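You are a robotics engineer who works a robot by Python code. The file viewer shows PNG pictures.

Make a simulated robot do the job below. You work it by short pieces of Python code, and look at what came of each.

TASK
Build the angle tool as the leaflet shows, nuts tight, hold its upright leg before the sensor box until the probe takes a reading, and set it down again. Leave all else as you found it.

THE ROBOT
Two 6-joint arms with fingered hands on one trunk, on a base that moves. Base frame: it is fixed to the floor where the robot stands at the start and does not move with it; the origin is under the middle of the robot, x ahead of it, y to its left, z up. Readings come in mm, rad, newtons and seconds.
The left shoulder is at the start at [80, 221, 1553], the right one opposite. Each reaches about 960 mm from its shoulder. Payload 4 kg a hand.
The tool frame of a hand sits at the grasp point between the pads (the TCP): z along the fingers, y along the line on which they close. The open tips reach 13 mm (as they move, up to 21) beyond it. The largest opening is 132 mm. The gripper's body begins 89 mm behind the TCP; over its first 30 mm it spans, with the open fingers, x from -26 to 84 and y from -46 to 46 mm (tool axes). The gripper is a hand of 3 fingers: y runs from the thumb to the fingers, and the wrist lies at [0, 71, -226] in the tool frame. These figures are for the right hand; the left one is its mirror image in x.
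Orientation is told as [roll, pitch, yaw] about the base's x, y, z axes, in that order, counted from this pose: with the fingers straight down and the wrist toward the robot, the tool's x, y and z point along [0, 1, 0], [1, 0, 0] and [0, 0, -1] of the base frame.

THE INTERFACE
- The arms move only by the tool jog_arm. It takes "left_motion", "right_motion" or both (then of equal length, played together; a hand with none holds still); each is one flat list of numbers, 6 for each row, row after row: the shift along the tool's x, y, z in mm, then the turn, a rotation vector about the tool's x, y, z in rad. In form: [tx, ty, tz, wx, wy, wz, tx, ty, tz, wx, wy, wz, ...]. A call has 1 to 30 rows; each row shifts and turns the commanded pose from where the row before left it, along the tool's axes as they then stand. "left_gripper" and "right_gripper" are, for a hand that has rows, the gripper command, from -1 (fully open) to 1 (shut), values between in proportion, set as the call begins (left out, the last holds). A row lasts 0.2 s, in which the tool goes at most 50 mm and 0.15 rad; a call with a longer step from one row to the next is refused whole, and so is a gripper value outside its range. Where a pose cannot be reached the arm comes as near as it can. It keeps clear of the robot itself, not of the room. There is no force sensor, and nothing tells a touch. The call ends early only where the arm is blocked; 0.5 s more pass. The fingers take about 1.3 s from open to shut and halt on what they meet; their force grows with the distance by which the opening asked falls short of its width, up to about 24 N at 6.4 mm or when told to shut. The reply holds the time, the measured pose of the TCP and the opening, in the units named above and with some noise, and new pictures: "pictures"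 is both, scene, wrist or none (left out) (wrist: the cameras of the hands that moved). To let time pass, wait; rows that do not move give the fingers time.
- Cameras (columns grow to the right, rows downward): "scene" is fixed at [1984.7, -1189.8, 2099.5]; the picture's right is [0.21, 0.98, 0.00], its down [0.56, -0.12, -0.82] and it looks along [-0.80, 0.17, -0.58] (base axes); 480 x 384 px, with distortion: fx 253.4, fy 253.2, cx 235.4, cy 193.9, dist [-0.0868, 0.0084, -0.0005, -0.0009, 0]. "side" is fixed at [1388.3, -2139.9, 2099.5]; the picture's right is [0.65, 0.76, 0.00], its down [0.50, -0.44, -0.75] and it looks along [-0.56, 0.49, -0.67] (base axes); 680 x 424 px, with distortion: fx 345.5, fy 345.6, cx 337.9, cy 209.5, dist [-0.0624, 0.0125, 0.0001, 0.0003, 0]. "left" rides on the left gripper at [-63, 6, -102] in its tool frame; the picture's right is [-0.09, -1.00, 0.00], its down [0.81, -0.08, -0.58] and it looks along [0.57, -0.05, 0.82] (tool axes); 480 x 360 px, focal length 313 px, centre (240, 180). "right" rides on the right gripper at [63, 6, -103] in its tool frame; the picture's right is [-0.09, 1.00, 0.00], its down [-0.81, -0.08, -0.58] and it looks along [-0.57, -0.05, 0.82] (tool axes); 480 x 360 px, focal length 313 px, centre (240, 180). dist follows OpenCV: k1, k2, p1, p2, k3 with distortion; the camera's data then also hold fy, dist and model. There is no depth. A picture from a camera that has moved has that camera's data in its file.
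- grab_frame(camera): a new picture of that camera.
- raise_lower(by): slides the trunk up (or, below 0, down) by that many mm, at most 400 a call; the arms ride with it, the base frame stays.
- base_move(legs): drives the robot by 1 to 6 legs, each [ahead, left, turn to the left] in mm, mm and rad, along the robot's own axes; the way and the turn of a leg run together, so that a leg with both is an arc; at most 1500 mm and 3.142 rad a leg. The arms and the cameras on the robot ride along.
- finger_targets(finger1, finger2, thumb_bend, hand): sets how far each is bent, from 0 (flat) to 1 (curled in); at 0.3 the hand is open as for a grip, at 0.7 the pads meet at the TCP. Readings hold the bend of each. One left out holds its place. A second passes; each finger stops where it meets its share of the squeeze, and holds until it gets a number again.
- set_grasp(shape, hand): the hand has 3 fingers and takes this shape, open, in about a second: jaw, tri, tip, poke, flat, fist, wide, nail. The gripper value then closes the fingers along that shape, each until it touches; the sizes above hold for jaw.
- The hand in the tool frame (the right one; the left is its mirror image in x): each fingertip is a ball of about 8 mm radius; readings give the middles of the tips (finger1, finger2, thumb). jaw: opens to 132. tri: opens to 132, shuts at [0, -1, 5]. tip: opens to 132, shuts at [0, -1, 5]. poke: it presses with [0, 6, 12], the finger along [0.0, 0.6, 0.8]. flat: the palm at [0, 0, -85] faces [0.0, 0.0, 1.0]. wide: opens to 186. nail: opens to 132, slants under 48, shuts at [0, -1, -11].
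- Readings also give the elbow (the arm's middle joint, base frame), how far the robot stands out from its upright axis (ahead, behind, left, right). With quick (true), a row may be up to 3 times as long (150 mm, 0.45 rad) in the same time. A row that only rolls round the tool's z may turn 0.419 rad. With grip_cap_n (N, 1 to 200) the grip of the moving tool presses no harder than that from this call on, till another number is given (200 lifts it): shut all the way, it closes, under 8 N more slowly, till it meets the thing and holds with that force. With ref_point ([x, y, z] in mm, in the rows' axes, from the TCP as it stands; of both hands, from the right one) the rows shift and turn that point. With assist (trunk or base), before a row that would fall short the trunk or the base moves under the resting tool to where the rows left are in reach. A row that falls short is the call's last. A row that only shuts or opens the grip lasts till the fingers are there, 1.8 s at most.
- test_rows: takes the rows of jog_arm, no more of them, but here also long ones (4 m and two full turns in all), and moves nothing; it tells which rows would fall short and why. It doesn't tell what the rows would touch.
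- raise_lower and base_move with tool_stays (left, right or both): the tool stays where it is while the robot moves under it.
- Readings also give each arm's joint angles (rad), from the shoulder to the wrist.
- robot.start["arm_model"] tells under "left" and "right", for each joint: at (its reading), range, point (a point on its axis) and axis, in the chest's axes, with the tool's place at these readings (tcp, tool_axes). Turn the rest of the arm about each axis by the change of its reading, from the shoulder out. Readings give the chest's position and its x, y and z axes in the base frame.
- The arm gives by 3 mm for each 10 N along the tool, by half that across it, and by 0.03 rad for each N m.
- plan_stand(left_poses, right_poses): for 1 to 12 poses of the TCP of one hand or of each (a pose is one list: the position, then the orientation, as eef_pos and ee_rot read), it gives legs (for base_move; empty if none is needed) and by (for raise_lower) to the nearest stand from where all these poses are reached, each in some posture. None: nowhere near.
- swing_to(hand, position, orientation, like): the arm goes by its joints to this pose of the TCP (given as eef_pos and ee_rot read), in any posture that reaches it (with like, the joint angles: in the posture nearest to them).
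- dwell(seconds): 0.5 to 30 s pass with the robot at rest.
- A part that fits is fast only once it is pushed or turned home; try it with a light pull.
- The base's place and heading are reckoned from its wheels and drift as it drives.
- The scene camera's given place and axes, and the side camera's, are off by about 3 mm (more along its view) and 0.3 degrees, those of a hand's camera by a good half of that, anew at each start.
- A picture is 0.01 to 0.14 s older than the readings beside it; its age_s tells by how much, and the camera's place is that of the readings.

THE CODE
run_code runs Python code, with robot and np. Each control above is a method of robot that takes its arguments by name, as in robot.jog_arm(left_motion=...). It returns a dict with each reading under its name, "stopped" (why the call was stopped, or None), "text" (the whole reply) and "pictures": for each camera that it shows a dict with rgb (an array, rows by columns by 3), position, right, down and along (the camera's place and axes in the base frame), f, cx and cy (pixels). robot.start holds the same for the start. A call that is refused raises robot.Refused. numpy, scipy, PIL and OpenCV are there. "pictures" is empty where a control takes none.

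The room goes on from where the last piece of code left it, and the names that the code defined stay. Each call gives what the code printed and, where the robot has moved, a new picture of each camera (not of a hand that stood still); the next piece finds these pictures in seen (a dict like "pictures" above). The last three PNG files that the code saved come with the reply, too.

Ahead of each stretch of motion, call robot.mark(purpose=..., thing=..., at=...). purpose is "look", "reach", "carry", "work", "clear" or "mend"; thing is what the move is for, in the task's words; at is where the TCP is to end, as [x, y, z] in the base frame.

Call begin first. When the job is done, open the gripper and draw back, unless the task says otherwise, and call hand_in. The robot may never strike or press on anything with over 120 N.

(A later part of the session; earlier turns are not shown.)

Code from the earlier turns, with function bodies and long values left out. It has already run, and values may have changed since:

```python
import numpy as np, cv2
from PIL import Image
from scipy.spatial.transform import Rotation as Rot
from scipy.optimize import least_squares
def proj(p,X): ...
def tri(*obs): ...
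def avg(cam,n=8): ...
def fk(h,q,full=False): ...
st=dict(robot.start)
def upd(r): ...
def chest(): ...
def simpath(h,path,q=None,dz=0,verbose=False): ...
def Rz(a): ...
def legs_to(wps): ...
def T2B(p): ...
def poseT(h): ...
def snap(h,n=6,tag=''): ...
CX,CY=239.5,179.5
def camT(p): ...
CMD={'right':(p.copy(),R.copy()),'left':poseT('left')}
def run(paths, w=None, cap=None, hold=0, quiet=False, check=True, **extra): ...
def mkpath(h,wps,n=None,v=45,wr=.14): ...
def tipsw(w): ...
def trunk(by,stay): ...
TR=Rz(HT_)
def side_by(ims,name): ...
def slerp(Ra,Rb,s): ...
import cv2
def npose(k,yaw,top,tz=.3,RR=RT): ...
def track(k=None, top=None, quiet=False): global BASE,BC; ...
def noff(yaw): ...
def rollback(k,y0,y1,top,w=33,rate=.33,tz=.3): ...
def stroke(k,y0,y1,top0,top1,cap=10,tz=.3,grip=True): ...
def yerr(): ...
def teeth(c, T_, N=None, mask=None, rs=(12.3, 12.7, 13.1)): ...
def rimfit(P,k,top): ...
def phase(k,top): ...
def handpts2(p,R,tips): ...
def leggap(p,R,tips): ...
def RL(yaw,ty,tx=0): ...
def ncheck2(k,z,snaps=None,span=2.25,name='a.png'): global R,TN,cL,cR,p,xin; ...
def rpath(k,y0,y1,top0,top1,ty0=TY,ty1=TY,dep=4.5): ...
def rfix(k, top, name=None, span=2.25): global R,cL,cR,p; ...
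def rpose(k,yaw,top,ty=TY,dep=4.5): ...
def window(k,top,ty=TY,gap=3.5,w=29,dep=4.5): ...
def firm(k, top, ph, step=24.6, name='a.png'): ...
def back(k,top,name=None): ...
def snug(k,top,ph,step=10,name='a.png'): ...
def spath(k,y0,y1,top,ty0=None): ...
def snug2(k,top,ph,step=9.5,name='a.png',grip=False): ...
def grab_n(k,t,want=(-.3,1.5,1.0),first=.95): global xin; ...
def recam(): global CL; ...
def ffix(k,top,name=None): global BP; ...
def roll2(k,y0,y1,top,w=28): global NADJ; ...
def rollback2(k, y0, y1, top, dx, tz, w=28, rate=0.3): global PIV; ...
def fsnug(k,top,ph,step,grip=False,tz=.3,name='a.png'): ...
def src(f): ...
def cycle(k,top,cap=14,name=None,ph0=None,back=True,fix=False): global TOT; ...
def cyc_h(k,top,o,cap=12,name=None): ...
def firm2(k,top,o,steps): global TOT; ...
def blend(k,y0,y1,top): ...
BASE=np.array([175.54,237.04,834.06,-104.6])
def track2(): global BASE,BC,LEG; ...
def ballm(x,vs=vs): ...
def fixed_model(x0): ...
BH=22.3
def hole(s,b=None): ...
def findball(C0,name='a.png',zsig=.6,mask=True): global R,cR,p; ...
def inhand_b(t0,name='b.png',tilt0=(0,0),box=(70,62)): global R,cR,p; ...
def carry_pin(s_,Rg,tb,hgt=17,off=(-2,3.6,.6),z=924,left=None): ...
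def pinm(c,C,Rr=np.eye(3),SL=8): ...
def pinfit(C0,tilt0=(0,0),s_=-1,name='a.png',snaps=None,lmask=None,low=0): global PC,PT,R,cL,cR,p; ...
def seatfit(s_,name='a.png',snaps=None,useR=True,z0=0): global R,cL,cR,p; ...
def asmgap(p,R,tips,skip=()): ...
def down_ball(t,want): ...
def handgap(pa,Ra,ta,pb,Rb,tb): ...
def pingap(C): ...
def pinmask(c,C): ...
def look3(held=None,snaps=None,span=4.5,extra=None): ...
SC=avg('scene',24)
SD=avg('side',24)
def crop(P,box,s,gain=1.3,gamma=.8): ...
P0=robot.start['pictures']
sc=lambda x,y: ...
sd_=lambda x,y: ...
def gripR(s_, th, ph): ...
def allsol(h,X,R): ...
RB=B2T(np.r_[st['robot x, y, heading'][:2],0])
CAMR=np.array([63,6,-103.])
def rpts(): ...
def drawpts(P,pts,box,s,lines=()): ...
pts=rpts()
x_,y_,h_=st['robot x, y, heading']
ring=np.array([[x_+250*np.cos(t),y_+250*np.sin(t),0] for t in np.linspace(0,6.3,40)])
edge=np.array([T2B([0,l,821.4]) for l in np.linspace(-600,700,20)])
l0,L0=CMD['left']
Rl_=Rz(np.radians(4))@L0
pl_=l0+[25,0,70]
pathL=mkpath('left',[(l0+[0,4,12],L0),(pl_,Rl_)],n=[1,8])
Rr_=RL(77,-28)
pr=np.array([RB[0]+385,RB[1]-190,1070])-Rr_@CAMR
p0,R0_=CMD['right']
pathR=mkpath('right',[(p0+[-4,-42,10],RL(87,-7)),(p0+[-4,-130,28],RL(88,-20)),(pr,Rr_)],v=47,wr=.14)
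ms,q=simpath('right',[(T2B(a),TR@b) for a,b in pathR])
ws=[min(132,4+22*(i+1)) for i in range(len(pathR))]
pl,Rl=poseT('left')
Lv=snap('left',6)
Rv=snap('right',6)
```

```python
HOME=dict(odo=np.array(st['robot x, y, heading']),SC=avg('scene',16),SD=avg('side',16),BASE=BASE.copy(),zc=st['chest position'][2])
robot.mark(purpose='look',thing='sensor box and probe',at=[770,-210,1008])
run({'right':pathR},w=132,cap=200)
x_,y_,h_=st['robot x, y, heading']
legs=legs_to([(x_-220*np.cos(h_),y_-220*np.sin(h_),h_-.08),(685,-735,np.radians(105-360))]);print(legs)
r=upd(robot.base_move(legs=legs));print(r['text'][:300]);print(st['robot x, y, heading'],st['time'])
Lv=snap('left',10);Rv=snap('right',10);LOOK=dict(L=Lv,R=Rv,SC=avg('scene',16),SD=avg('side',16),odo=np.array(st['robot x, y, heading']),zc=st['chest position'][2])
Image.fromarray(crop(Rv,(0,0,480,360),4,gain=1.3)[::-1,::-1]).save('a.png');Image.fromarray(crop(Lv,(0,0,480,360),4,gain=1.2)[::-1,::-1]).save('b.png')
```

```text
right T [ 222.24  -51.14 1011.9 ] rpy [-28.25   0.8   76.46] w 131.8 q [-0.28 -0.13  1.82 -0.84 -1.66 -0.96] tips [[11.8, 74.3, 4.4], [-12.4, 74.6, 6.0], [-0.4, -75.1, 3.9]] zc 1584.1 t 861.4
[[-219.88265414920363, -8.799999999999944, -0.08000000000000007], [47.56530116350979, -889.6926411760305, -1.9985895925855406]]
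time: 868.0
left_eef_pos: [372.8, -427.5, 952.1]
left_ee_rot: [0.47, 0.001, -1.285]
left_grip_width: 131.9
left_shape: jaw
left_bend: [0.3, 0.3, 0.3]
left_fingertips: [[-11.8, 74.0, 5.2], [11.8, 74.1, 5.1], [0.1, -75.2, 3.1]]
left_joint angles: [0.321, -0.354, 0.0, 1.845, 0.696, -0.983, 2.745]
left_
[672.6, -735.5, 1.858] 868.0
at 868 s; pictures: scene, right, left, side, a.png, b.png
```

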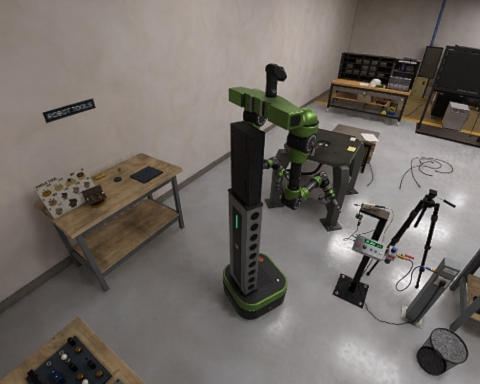

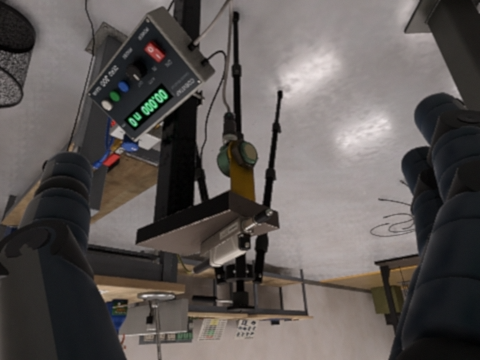

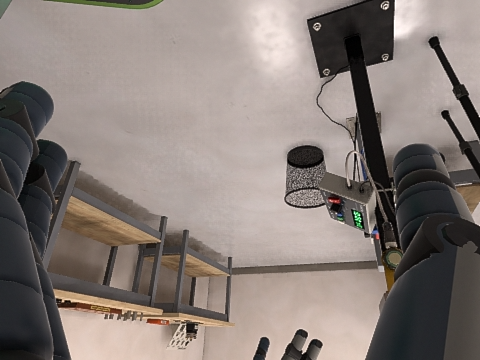

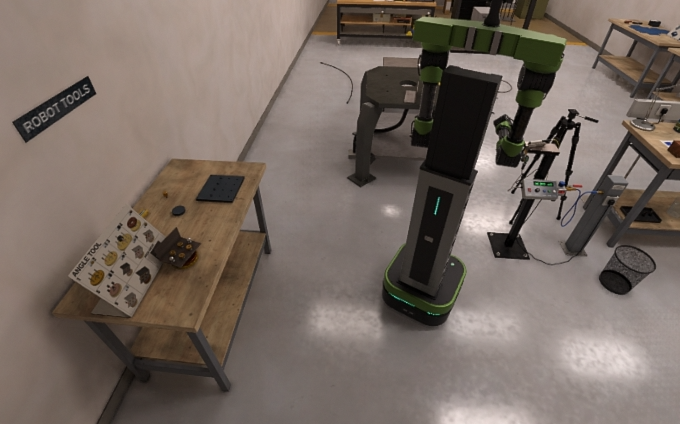

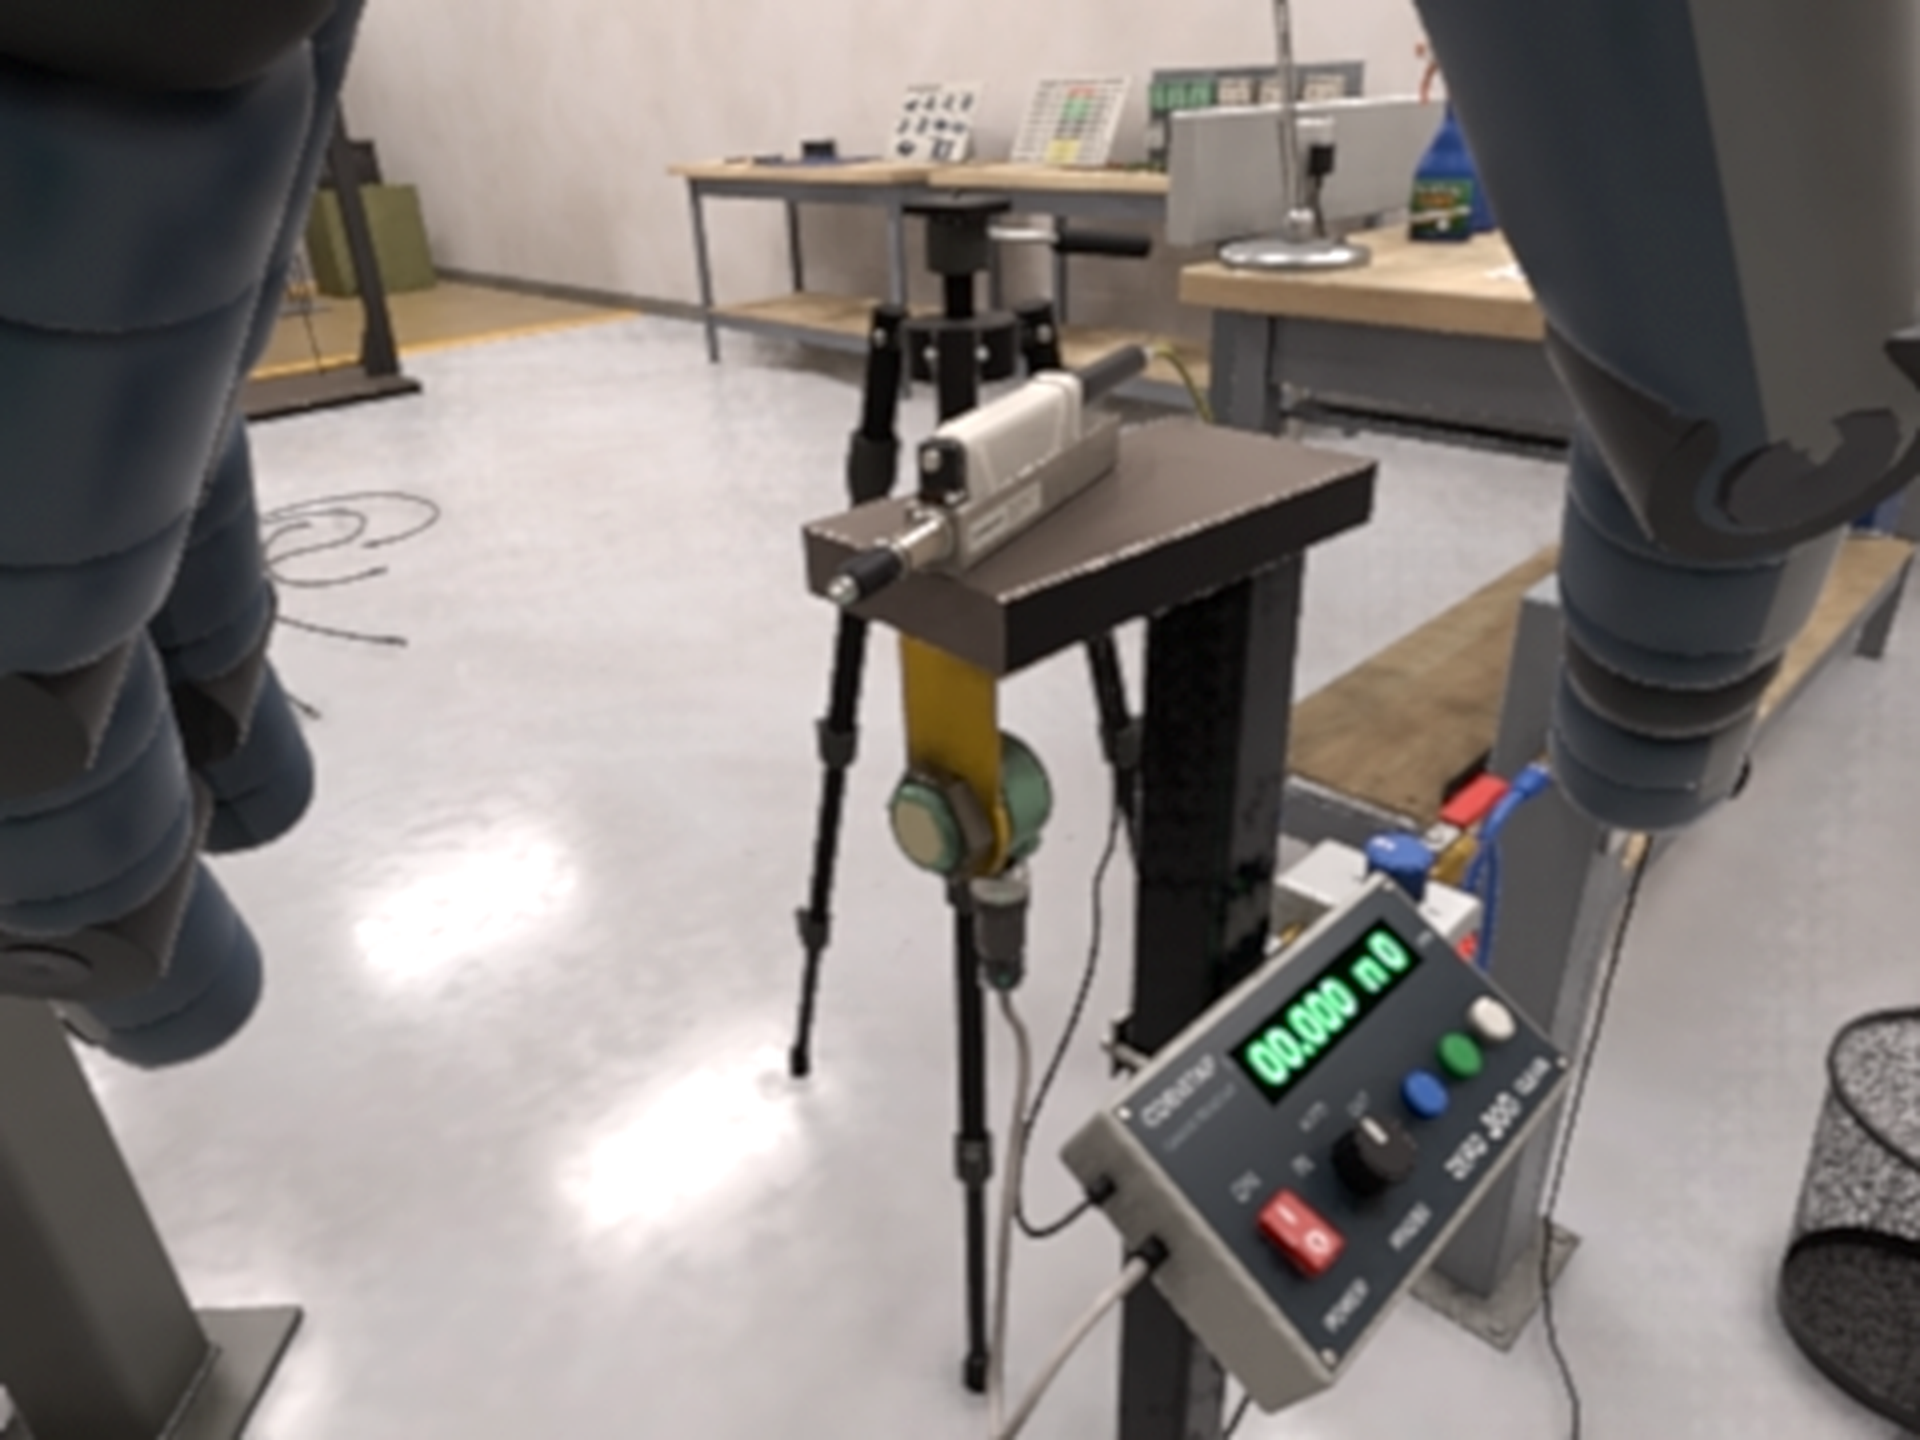

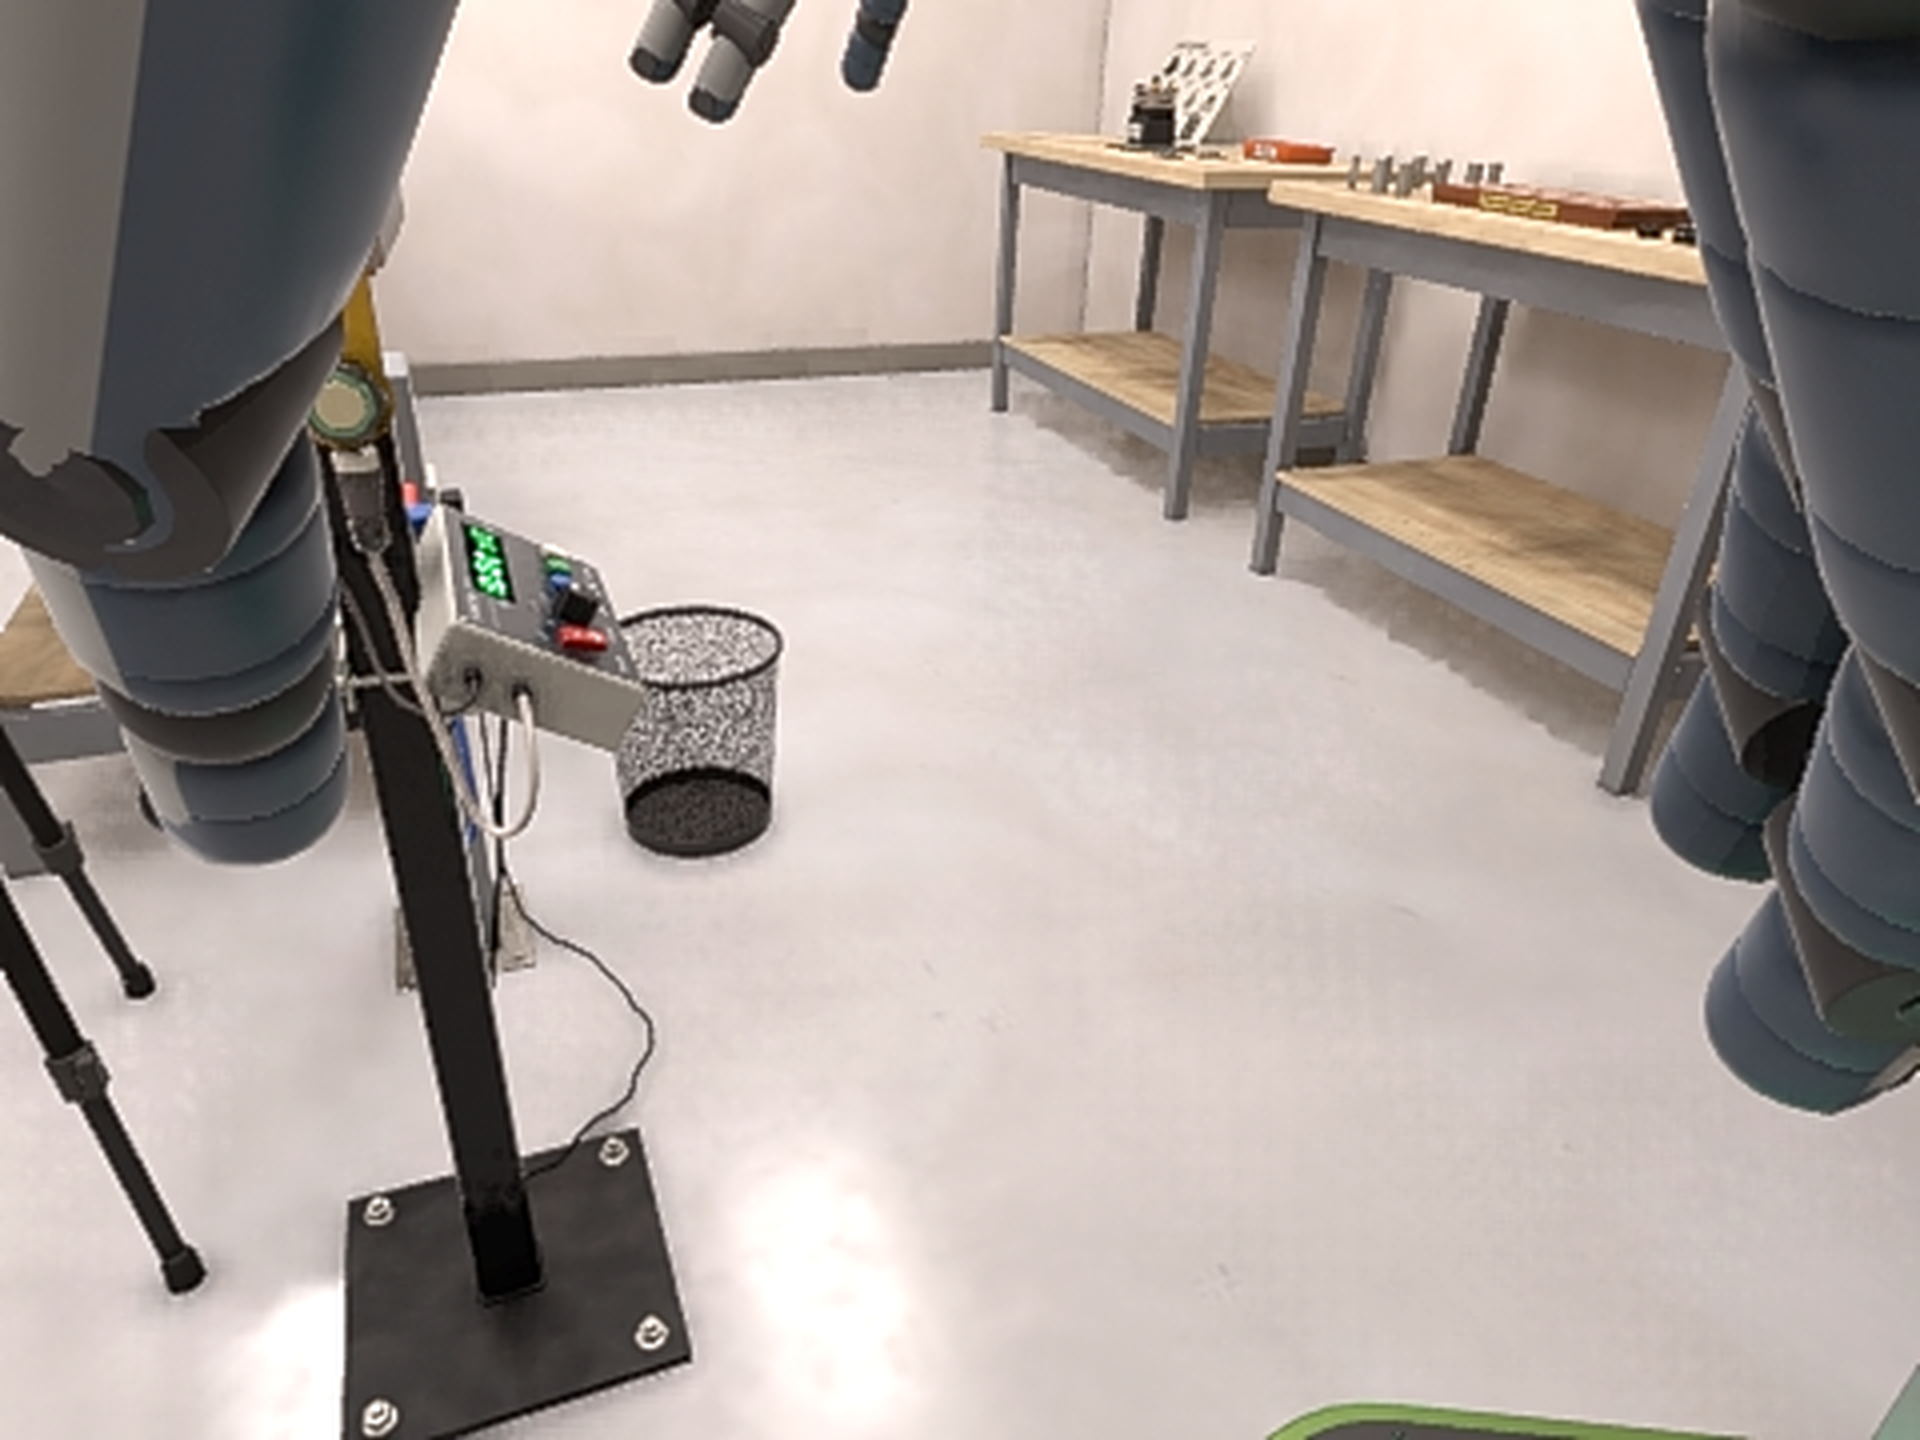

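```python
Rv=snap('right',30);Lv=snap('left',20);LOOK['R']=Rv;LOOK['L']=Lv
def unrot(x,y,s=4): return (479.5-x/s,359.5-y/s)
src_=np.float32([unrot(1112,1110),unrot(1385,880),unrot(1572,1062),unrot(1330,1380)]);dst=np.float32([[60,60],[1540,60],[1540,900],[60,900]])
Hm=cv2.getPerspectiveTransform(src_,dst)
a=(np.clip((Rv['rgb']/255.)**.8*1.3,0,1)*255).astype(np.uint8)
w_=cv2.warpPerspective(a,Hm,(1600,960),flags=cv2.INTER_LANCZOS4).astype(float);w_=np.clip(w_+1.2*(w_-cv2.GaussianBlur(w_,(0,0),9)),0,255)
Image.fromarray(w_.astype(np.uint8)).save('a.png')
Image.fromarray(crop(Rv,(170,105,290,285),10,gain=1.4)[::-1,::-1]).save('b.png')
```

```text
at 868 s; pictures: a.png, b.png
```

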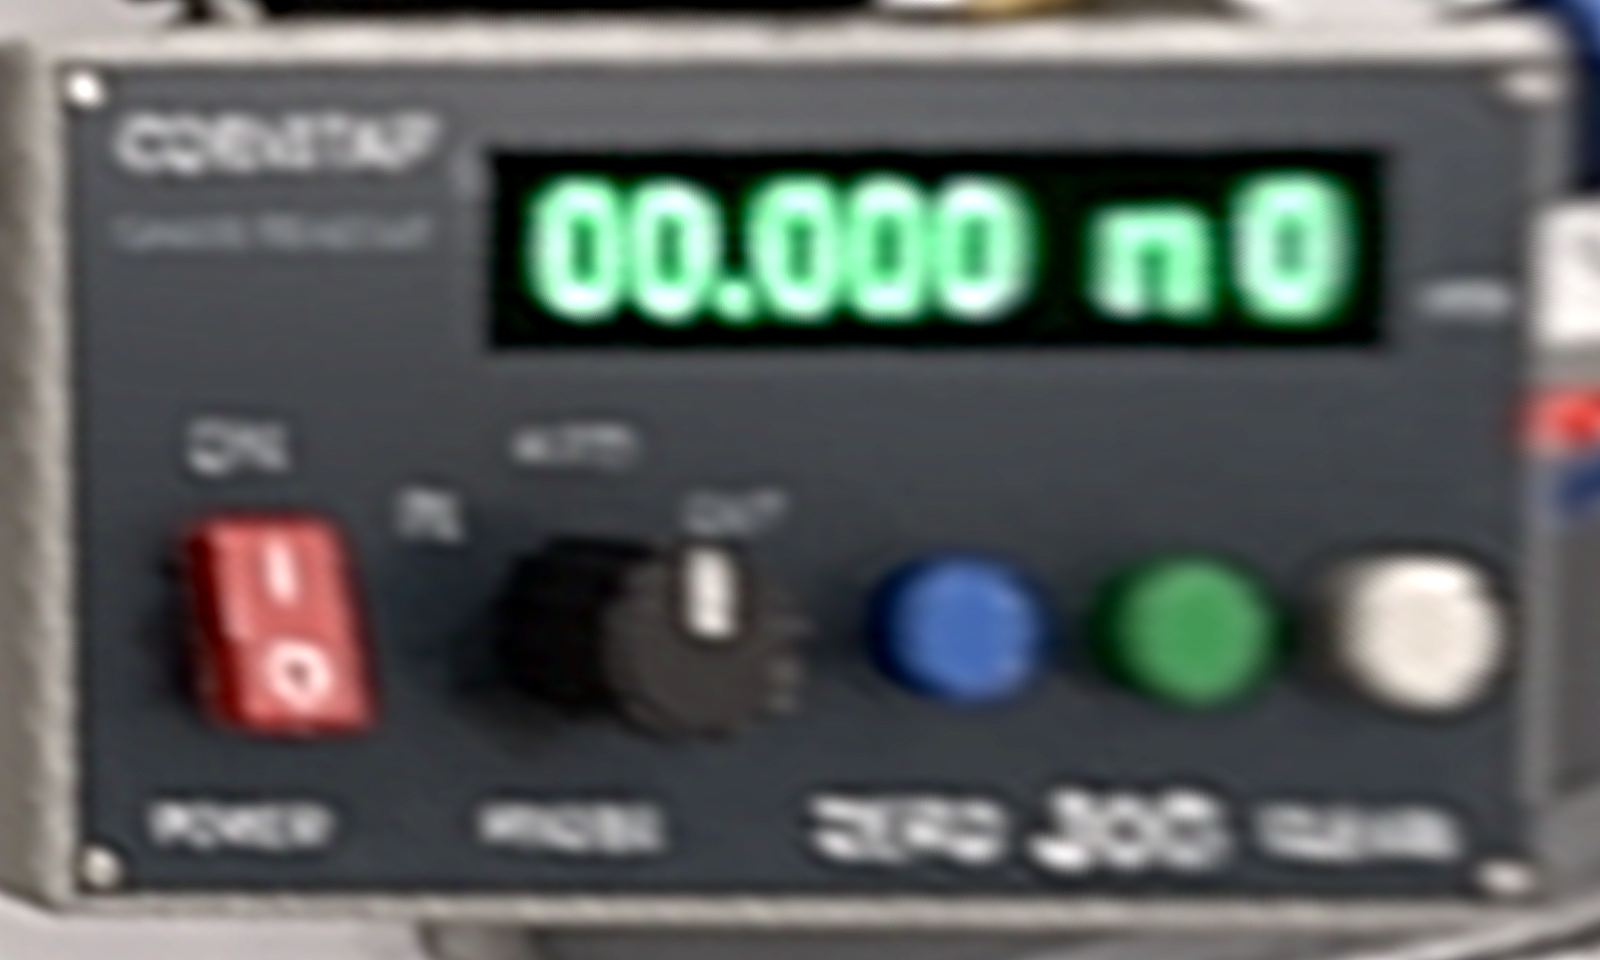

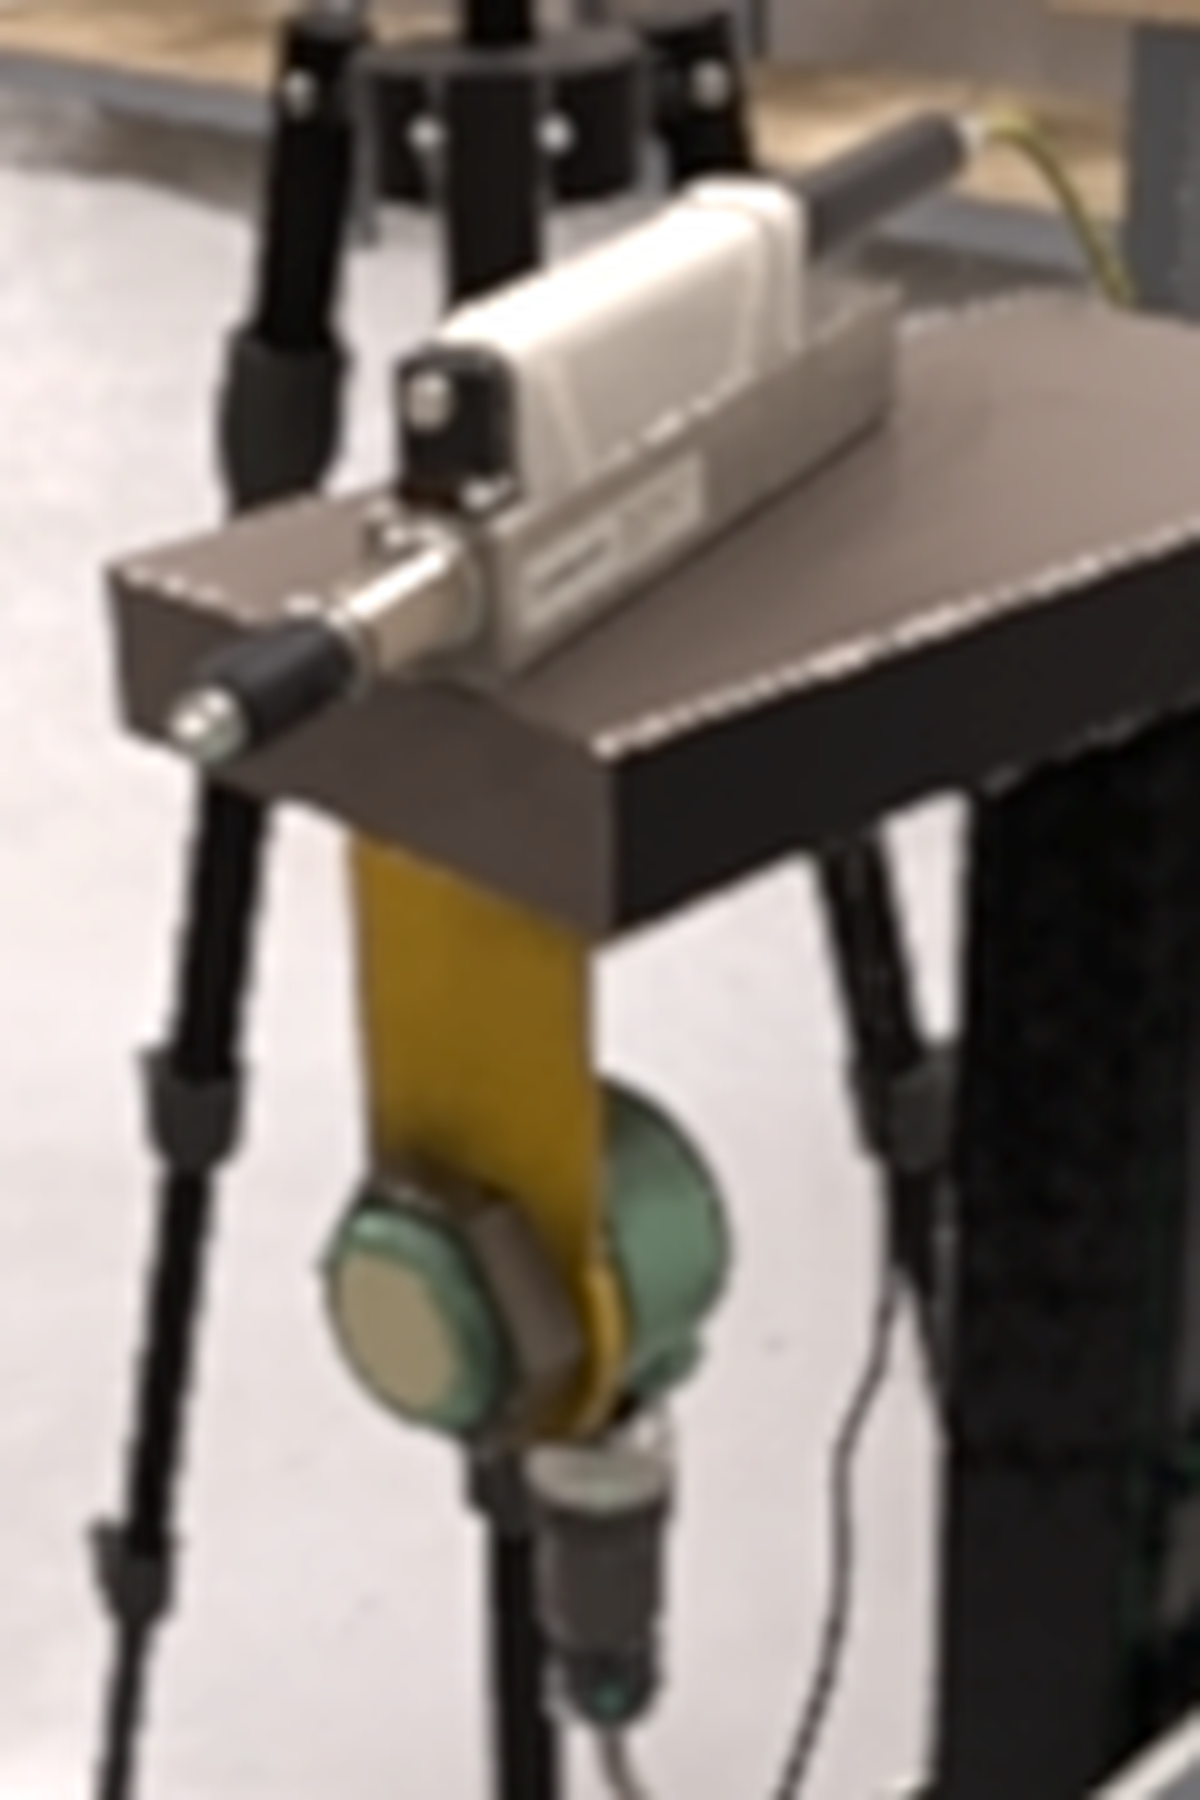

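```python
def grid(P,box,s,gain=1.3,rot=False,step=10):
    im=crop(P,box,s,gain=gain).copy()
    if rot: im=im[::-1,::-1].copy()
    return im
side_by([grid(Lv,(300,0,400,90),9),grid(Lv,(310,160,410,280),8)],'a.png')
side_by([grid(LOOK['SD'],(480,222,540,268),15),grid(LOOK['SC'],(325,265,385,315),15)],'b.png')
side_by([grid(P0['left'],(70,0,220,100),8),grid(P0['left'],(290,0,400,60),7)],'c.png')
```

```text
at 868 s; pictures: a.png, b.png, c.png
```

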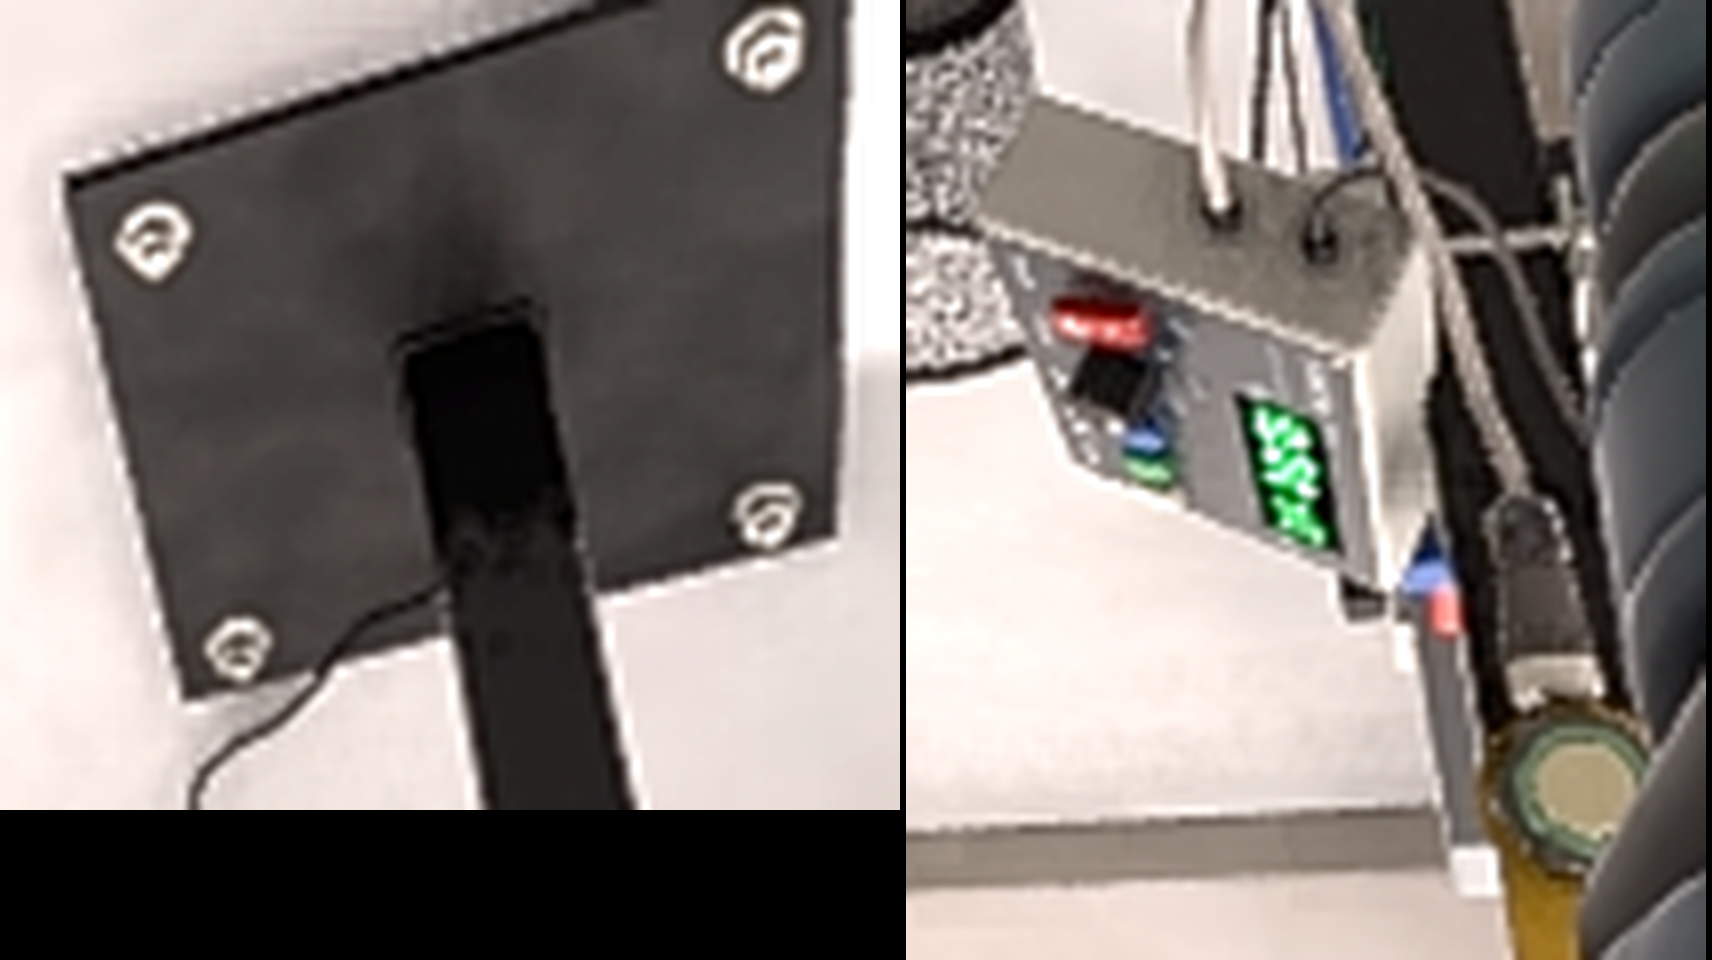

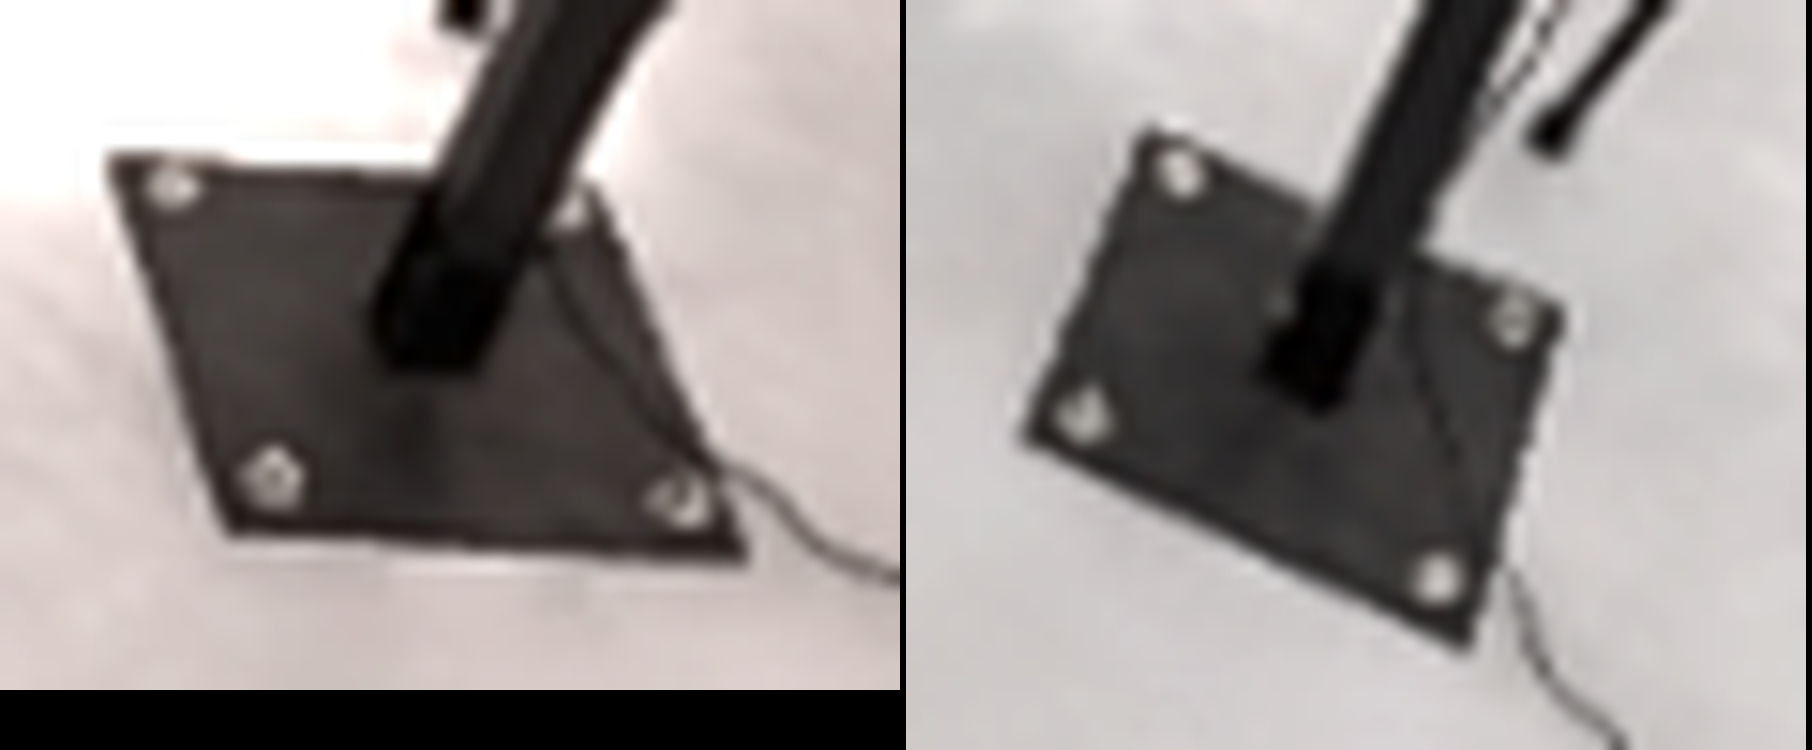

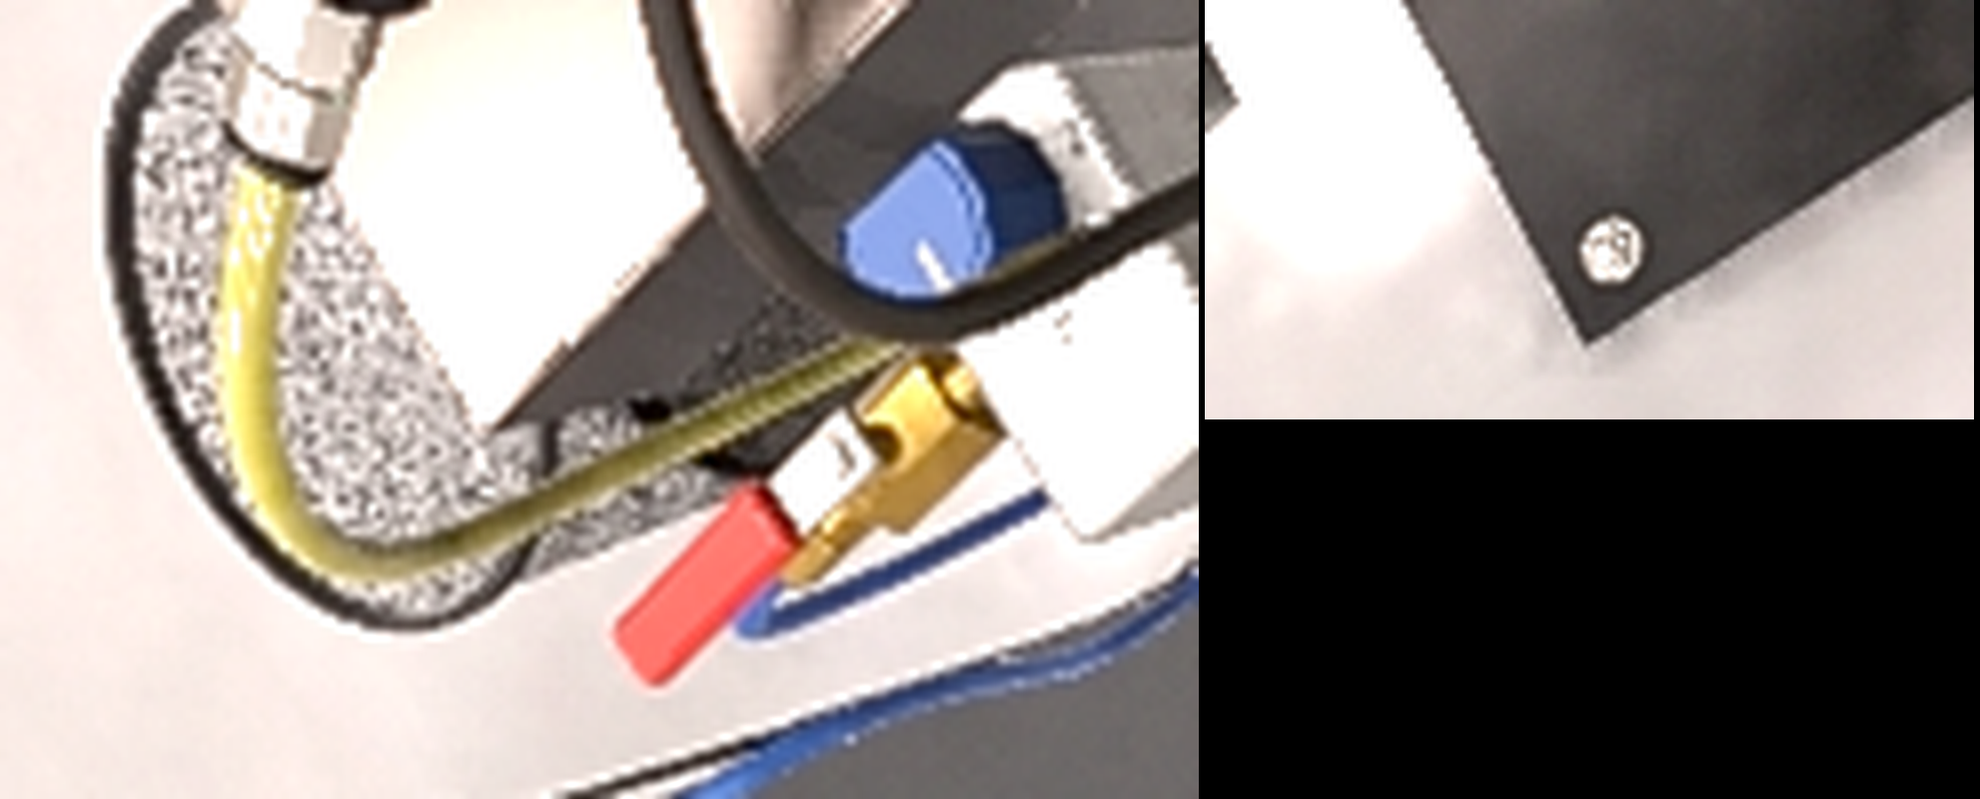

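```python
def wcam(P):   # hand picture -> camera in the odometry base frame, with the hand calibration
    c=camT(P);return dict(position=T2B(c['o']),right=TR@c['M'][:,0],down=TR@c['M'][:,1],along=TR@c['M'][:,2],f=c['f'],cx=CX,cy=CY)
def wproj(c,X): return proj(c,X)
def wmod(c,d,pl=None,ctr=None):
    M=np.array([c['right'],c['down'],c['along']]).T;o=np.array(c['position'],float)
    if pl is not None:
        Q=Rz(pl[2]/1000);o=ctr+Q@(o-ctr)+[pl[0],pl[1],0];M=Q@M
    M=Rot.from_rotvec(np.array(d[3:])/1000).as_matrix()@M;return dict(c,position=o+d[:3],right=M[:,0],down=M[:,1],along=M[:,2])
CAM0={'R':wcam(LOOK['R']),'L':wcam(LOOK['L']),'SC':dict(SC),'SD':dict(SD),'L0':{k:P0['left'][k] for k in('position','right','down','along','f','cx','cy')}}
CAM0['L0'].update(cx=CX,cy=CY)
l1=lambda x,y:('L',300+x/9-.5,y/9-.5);l2=lambda x,y:('L',310+(x-906)/8-.5,160+y/8-.5)
d1=lambda x,y:('SD',480+x/15-.5,222+y/15-.5);c1=lambda x,y:('SC',325+(x-906)/15-.5,265+y/15-.5)
d2=lambda x,y:('SD',500+x/16-.5,125+y/16-.5);c2=lambda x,y:('SC',335+x/16-.5,190+y/16-.5)
r4=lambda x,y:('R',479.5-x/4,359.5-y/4);rb=lambda x,y:('R',289.5-x/10,284.5-y/10)
s1=lambda x,y:('L0',70+x/8-.5,y/8-.5);s2=lambda x,y:('L0',290+(x-1205)/7-.5,y/7-.5)
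OBS={'bFL':[l1(766,50),d1(173,187),c1(1182,175)],'bFR':[l1(153,240),d1(272,477),c1(1082,412)],'bRR':[l1(238,650),d1(680,497),c1(1437,577)],'bRL':[l1(767,515),c1(1515,318),s2(1612,249)],
'cRL':[l1(836,538),s2(1590,345),c1(1568,308)],'cFR':[l1(65,188),d1(226,525),c1(1018,432)],'cRR':[l1(186,703),d1(748,552),c1(1470,645)],
'green':[l2(1583,787),rb(392,1335)],'conn':[l2(1525,505),rb(608,1715),c2(372,570),d2(355,705)],'red':[l2(1100,325),r4(1302,1232),c2(368,870),d2(472,1038)],
'dBL':[l2(1238,395),r4(1275,1102),c2(472,835),d2(545,965)],'dTL':[l2(1315,425),r4(1230,1055),c2(490,778),d2(538,902)],'dTR':[l2(1340,550),r4(1382,915),c2(770,890),d2(848,918)],'dBR':[l2(1278,532),r4(1425,958),c2(752,942),d2(855,985)],
'white':[r4(1495,1018),c2(725,1008),d2(868,1057)],'knob':[r4(1398,850),s1(915,220),c2(942,942),d2(990,925)],'pBL':[l2(982,228),r4(1330,1380)],'pTL':[l2(1355,358),r4(1112,1110)]}
# the head, by a model
def head(g):
    cx,cy,yw,hl,hw,zt,th,px,py,pyw,bw,bh,bl,td,az,lz,ld,fz,fd,rz,rd=g
    e=np.array([np.cos(yw/1000),np.sin(yw/1000),0]);n=np.array([-e[1],e[0],0]);C=np.array([cx,cy,zt]);Z=np.array([0,0,1.])
    a=np.array([np.cos(pyw/1000),np.sin(pyw/1000),0]);b=np.array([-a[1],a[0],0]);O=np.array([px,py,zt])
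    return {'FL':C-e*hl+n*hw,'FR':C-e*hl-n*hw,'RR':C+e*hl-n*hw,'RL':C+e*hl+n*hw,'FLb':C-e*hl+n*hw-Z*th,'FRb':C-e*hl-n*hw-Z*th,'RRb':C+e*hl-n*hw-Z*th,
     'B0':O-b*bw,'B1':O-b*bw+a*bl,'B2':O-b*bw+a*bl+Z*bh,'B3':O-b*bw+Z*bh,'stem':O+Z*az,'tip':O-a*td+Z*az,'lens':O+a*ld+Z*lz,'fit':O+a*fd+Z*fz,'rear':O+a*rd+Z*fz}
HOBS={'FL':[rb(108,570)],'FR':[rb(607,750),c2(405,325),d2(452,405)],'RR':[r4(1378,462),c2(850,458),d2(952,437)],'RL':[r4(1180,418),s1(487,432),c2(880,352)],'FLb':[rb(125,730)],'FRb':[rb(603,940)],'RRb':[r4(1372,520)],
'B0':[rb(500,682)],'B1':[rb(890,410)],'B2':[rb(895,290)],'B3':[rb(500,535)],'stem':[rb(447,595)],'tip':[rb(186,737),c2(305,231),d2(345,333)],'lens':[rb(428,395)],'fit':[s1(278,165),rb(985,126)],'rear':[rb(955,138),c2(803,279),d2(815,240)]}
names=list(OBS);ctr=np.r_[LOOK['odo'][:2],0];cn=list(CAM0)
X0=np.array([tri(*[(CAM0[c],u,v) for c,u,v in OBS[k]])[0] for k in names])
g0=np.array([800,145,760,100,45,930,20,745,60,1130,10,20,130,60,12,40,3,35,190,0,170.])
def unpack(x):
    cams={c:wmod(CAM0[c],x[3+6*i:9+6*i],x[:3] if c in 'RL' else None,ctr) for i,c in enumerate(cn)};o=3+6*len(cn)
    return cams,x[o:o+len(g0)],x[o+len(g0):].reshape(-1,3)
def res(x,show=False):
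    cams,g,X=unpack(x);H_=head(g);r=[]
    for k,P_,ob in [(k,X[i],OBS[k]) for i,k in enumerate(names)]+[(k,H_[k],HOBS[k]) for k in HOBS]:
        for c,u,v in ob:
            e=wproj(cams[c],P_)[0]-[u,v];r+=list(e/(.5 if c[0]=='S' else .6))
            if show and np.abs(e).max()>.9: print('  ',k,c,e)
    for i,c in enumerate(cn): r+=list(x[3+6*i:9+6*i]/([3,3,3,5,5,5] if c[0]=='S' else [1.5,1.5,1.5,3.5,3.5,3.5]))
    r+=[(X[names.index(k)][2]-10)/4 for k in('cRL','cFR','cRR')]+[(g[10]-10)/3,(g[16]-3)/5,g[19]]
    return np.array(r)
so=least_squares(res,np.r_[np.zeros(3+6*len(cn)),g0,X0.ravel()],loss='soft_l1');res(so.x,True);WC,GH,XS=unpack(so.x);sdv=np.sqrt(np.diag(np.linalg.pinv(so.jac.T@so.jac)))
print('robot offset',so.x[:3],sdv[:3]);print({c:so.x[3+6*i:9+6*i].round(1) for i,c in enumerate(cn)})
print(dict(zip('cx cy yw hl hw zt th px py pyw bw bh bl td az lz ld fz fd rz rd'.split(),zip(GH.round(1).tolist(),sdv[33:54].round(1).tolist()))))
STN={**head(GH),**dict(zip(names,XS))};print({k:v.round(1).tolist() for k,v in STN.items()});print(np.degrees(GH[[2,9]]/1000))
```

```text
FR SC [-0.48 -1.28]
   B1 R [-0.44 -1.19]
   tip SD [-0.93  0.39]
robot offset [19.22 -6.1   7.77] [9.63 4.74 9.85]
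{'R': array([-0.4,  0.5, -0.1, -5.9,  0.8, -0.4]), 'L': array([ 0.4, -0.5,  0. ,  2. , -0.5, -1.2]), 'SC': array([ 0.6,  0.2,  0.2, -4. , -0.7, -2.8]), 'SD': array([ 0.6, -0.3,  0.6,  0.1, -0.3, -5.9]), 'L0': array([-0.3,  0. , -0.6,  2.3, -0.3,  0.2])}
{'cx': (821.3, 3.2), 'cy': (118.4, 2.2), 'yw': (713.0, 12.1), 'hl': (100.5, 1.0), 'hw': (48.7, 0.6), 'zt': (941.8, 1.7), 'th': (24.2, 0.7), 'px': (759.4, 3.6), 'py': (42.8, 3.6), 'pyw': (1041.1, 13.4), 'bw': (7.2, 1.0), 'bh': (19.2, 1.0), 'bl': (124.5, 3.3), 'td': (55.6, 1.8), 'az': (11.1, 1.2), 'lz': (35.4, 1.1), 'ld': (-2.0, 1.9), 'fz': (34.8, 0.8), 'fd': (174.7, 2.7), 'rz': (-0.0, 1.0), 'rd': (162.6, 3.2)}
{'FL': [713.4, 89.6, 941.8], 'FR': [777.1, 15.8, 941.8], 'RR': [929.1, 147.3, 941.8], 'RL': [865.4, 221.0, 941.8], 'FLb': [713.4, 89.6, 917.6], 'FRb': [777.1, 15.8, 917.6], 'RRb': [929.1, 147.3, 917.6], 'B0': [765.6, 39.2, 941.8], 'B1': [828.5, 146.6, 941.8], 'B2': [828.5, 146.6, 961.0], 'B3': [765.6, 39.2, 961.0], 'stem': [759.4, 42.8, 952.9], 'tip': [731.3, -5.2, 952.9], 'lens': [758.4, 41.1, 977.3], 'fit': [847.7, 193.6, 976.6], 'rear': [841.6, 183.1, 976.6], 'bFL': [724.7, 171.7, 14.6], 'bFR': [874.5, 10.7, 18.6], 'bRR': [1032.5, 161.8, 20.1], 'bRL': [881.8, 320.5, 19.0], 'cRL': [882.3, 361.9, 11.9], 'cFR': [873.4, -29.5, 10.4], 'cRR': [1074.3, 163.1, 11.3], 'green': [748.6, 27.7, 855.6], 'conn': [777.3, 56.9, 768.3], 'red': [887.8, 11.7, 680.1], 'dBL': [889.7, 65.5, 693.7], 'dTL': [872.9, 79.5, 707.8], 'dTR': [967.7, 173.0, 706.6], 'dBR': [984.5, 157.1, 693.4], 'white': [1008.0, 126.1, 681.3], 'knob': [1004.1, 250.2, 693.0], 'pBL': [889.2, -30.5, 653.6], 'pTL': [819.0, 47.2, 711.4]}
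[40.85 59.65]
at 868 s; pictures: none, as the robot has not moved
```

```python
from PIL import Image
A=avg('scene',4);Bp=avg('side',4)
print(type(A), A.keys() if isinstance(A,dict) else A.shape)
Image.fromarray(np.clip(A['rgb'],0,255).astype(np.uint8)).resize((1440,1152),Image.LANCZOS).save('a.png')
Image.fromarray(np.clip(Bp['rgb'],0,255).astype(np.uint8)).resize((1700,1060),Image.LANCZOS).save('b.png')
```

```text
<class 'dict'> dict_keys(['position', 'right', 'down', 'along', 'f', 'cx', 'cy', 'fy', 'dist', 'model', 'age_s', 'rgb'])
at 868 s; pictures: a.png, b.png
```

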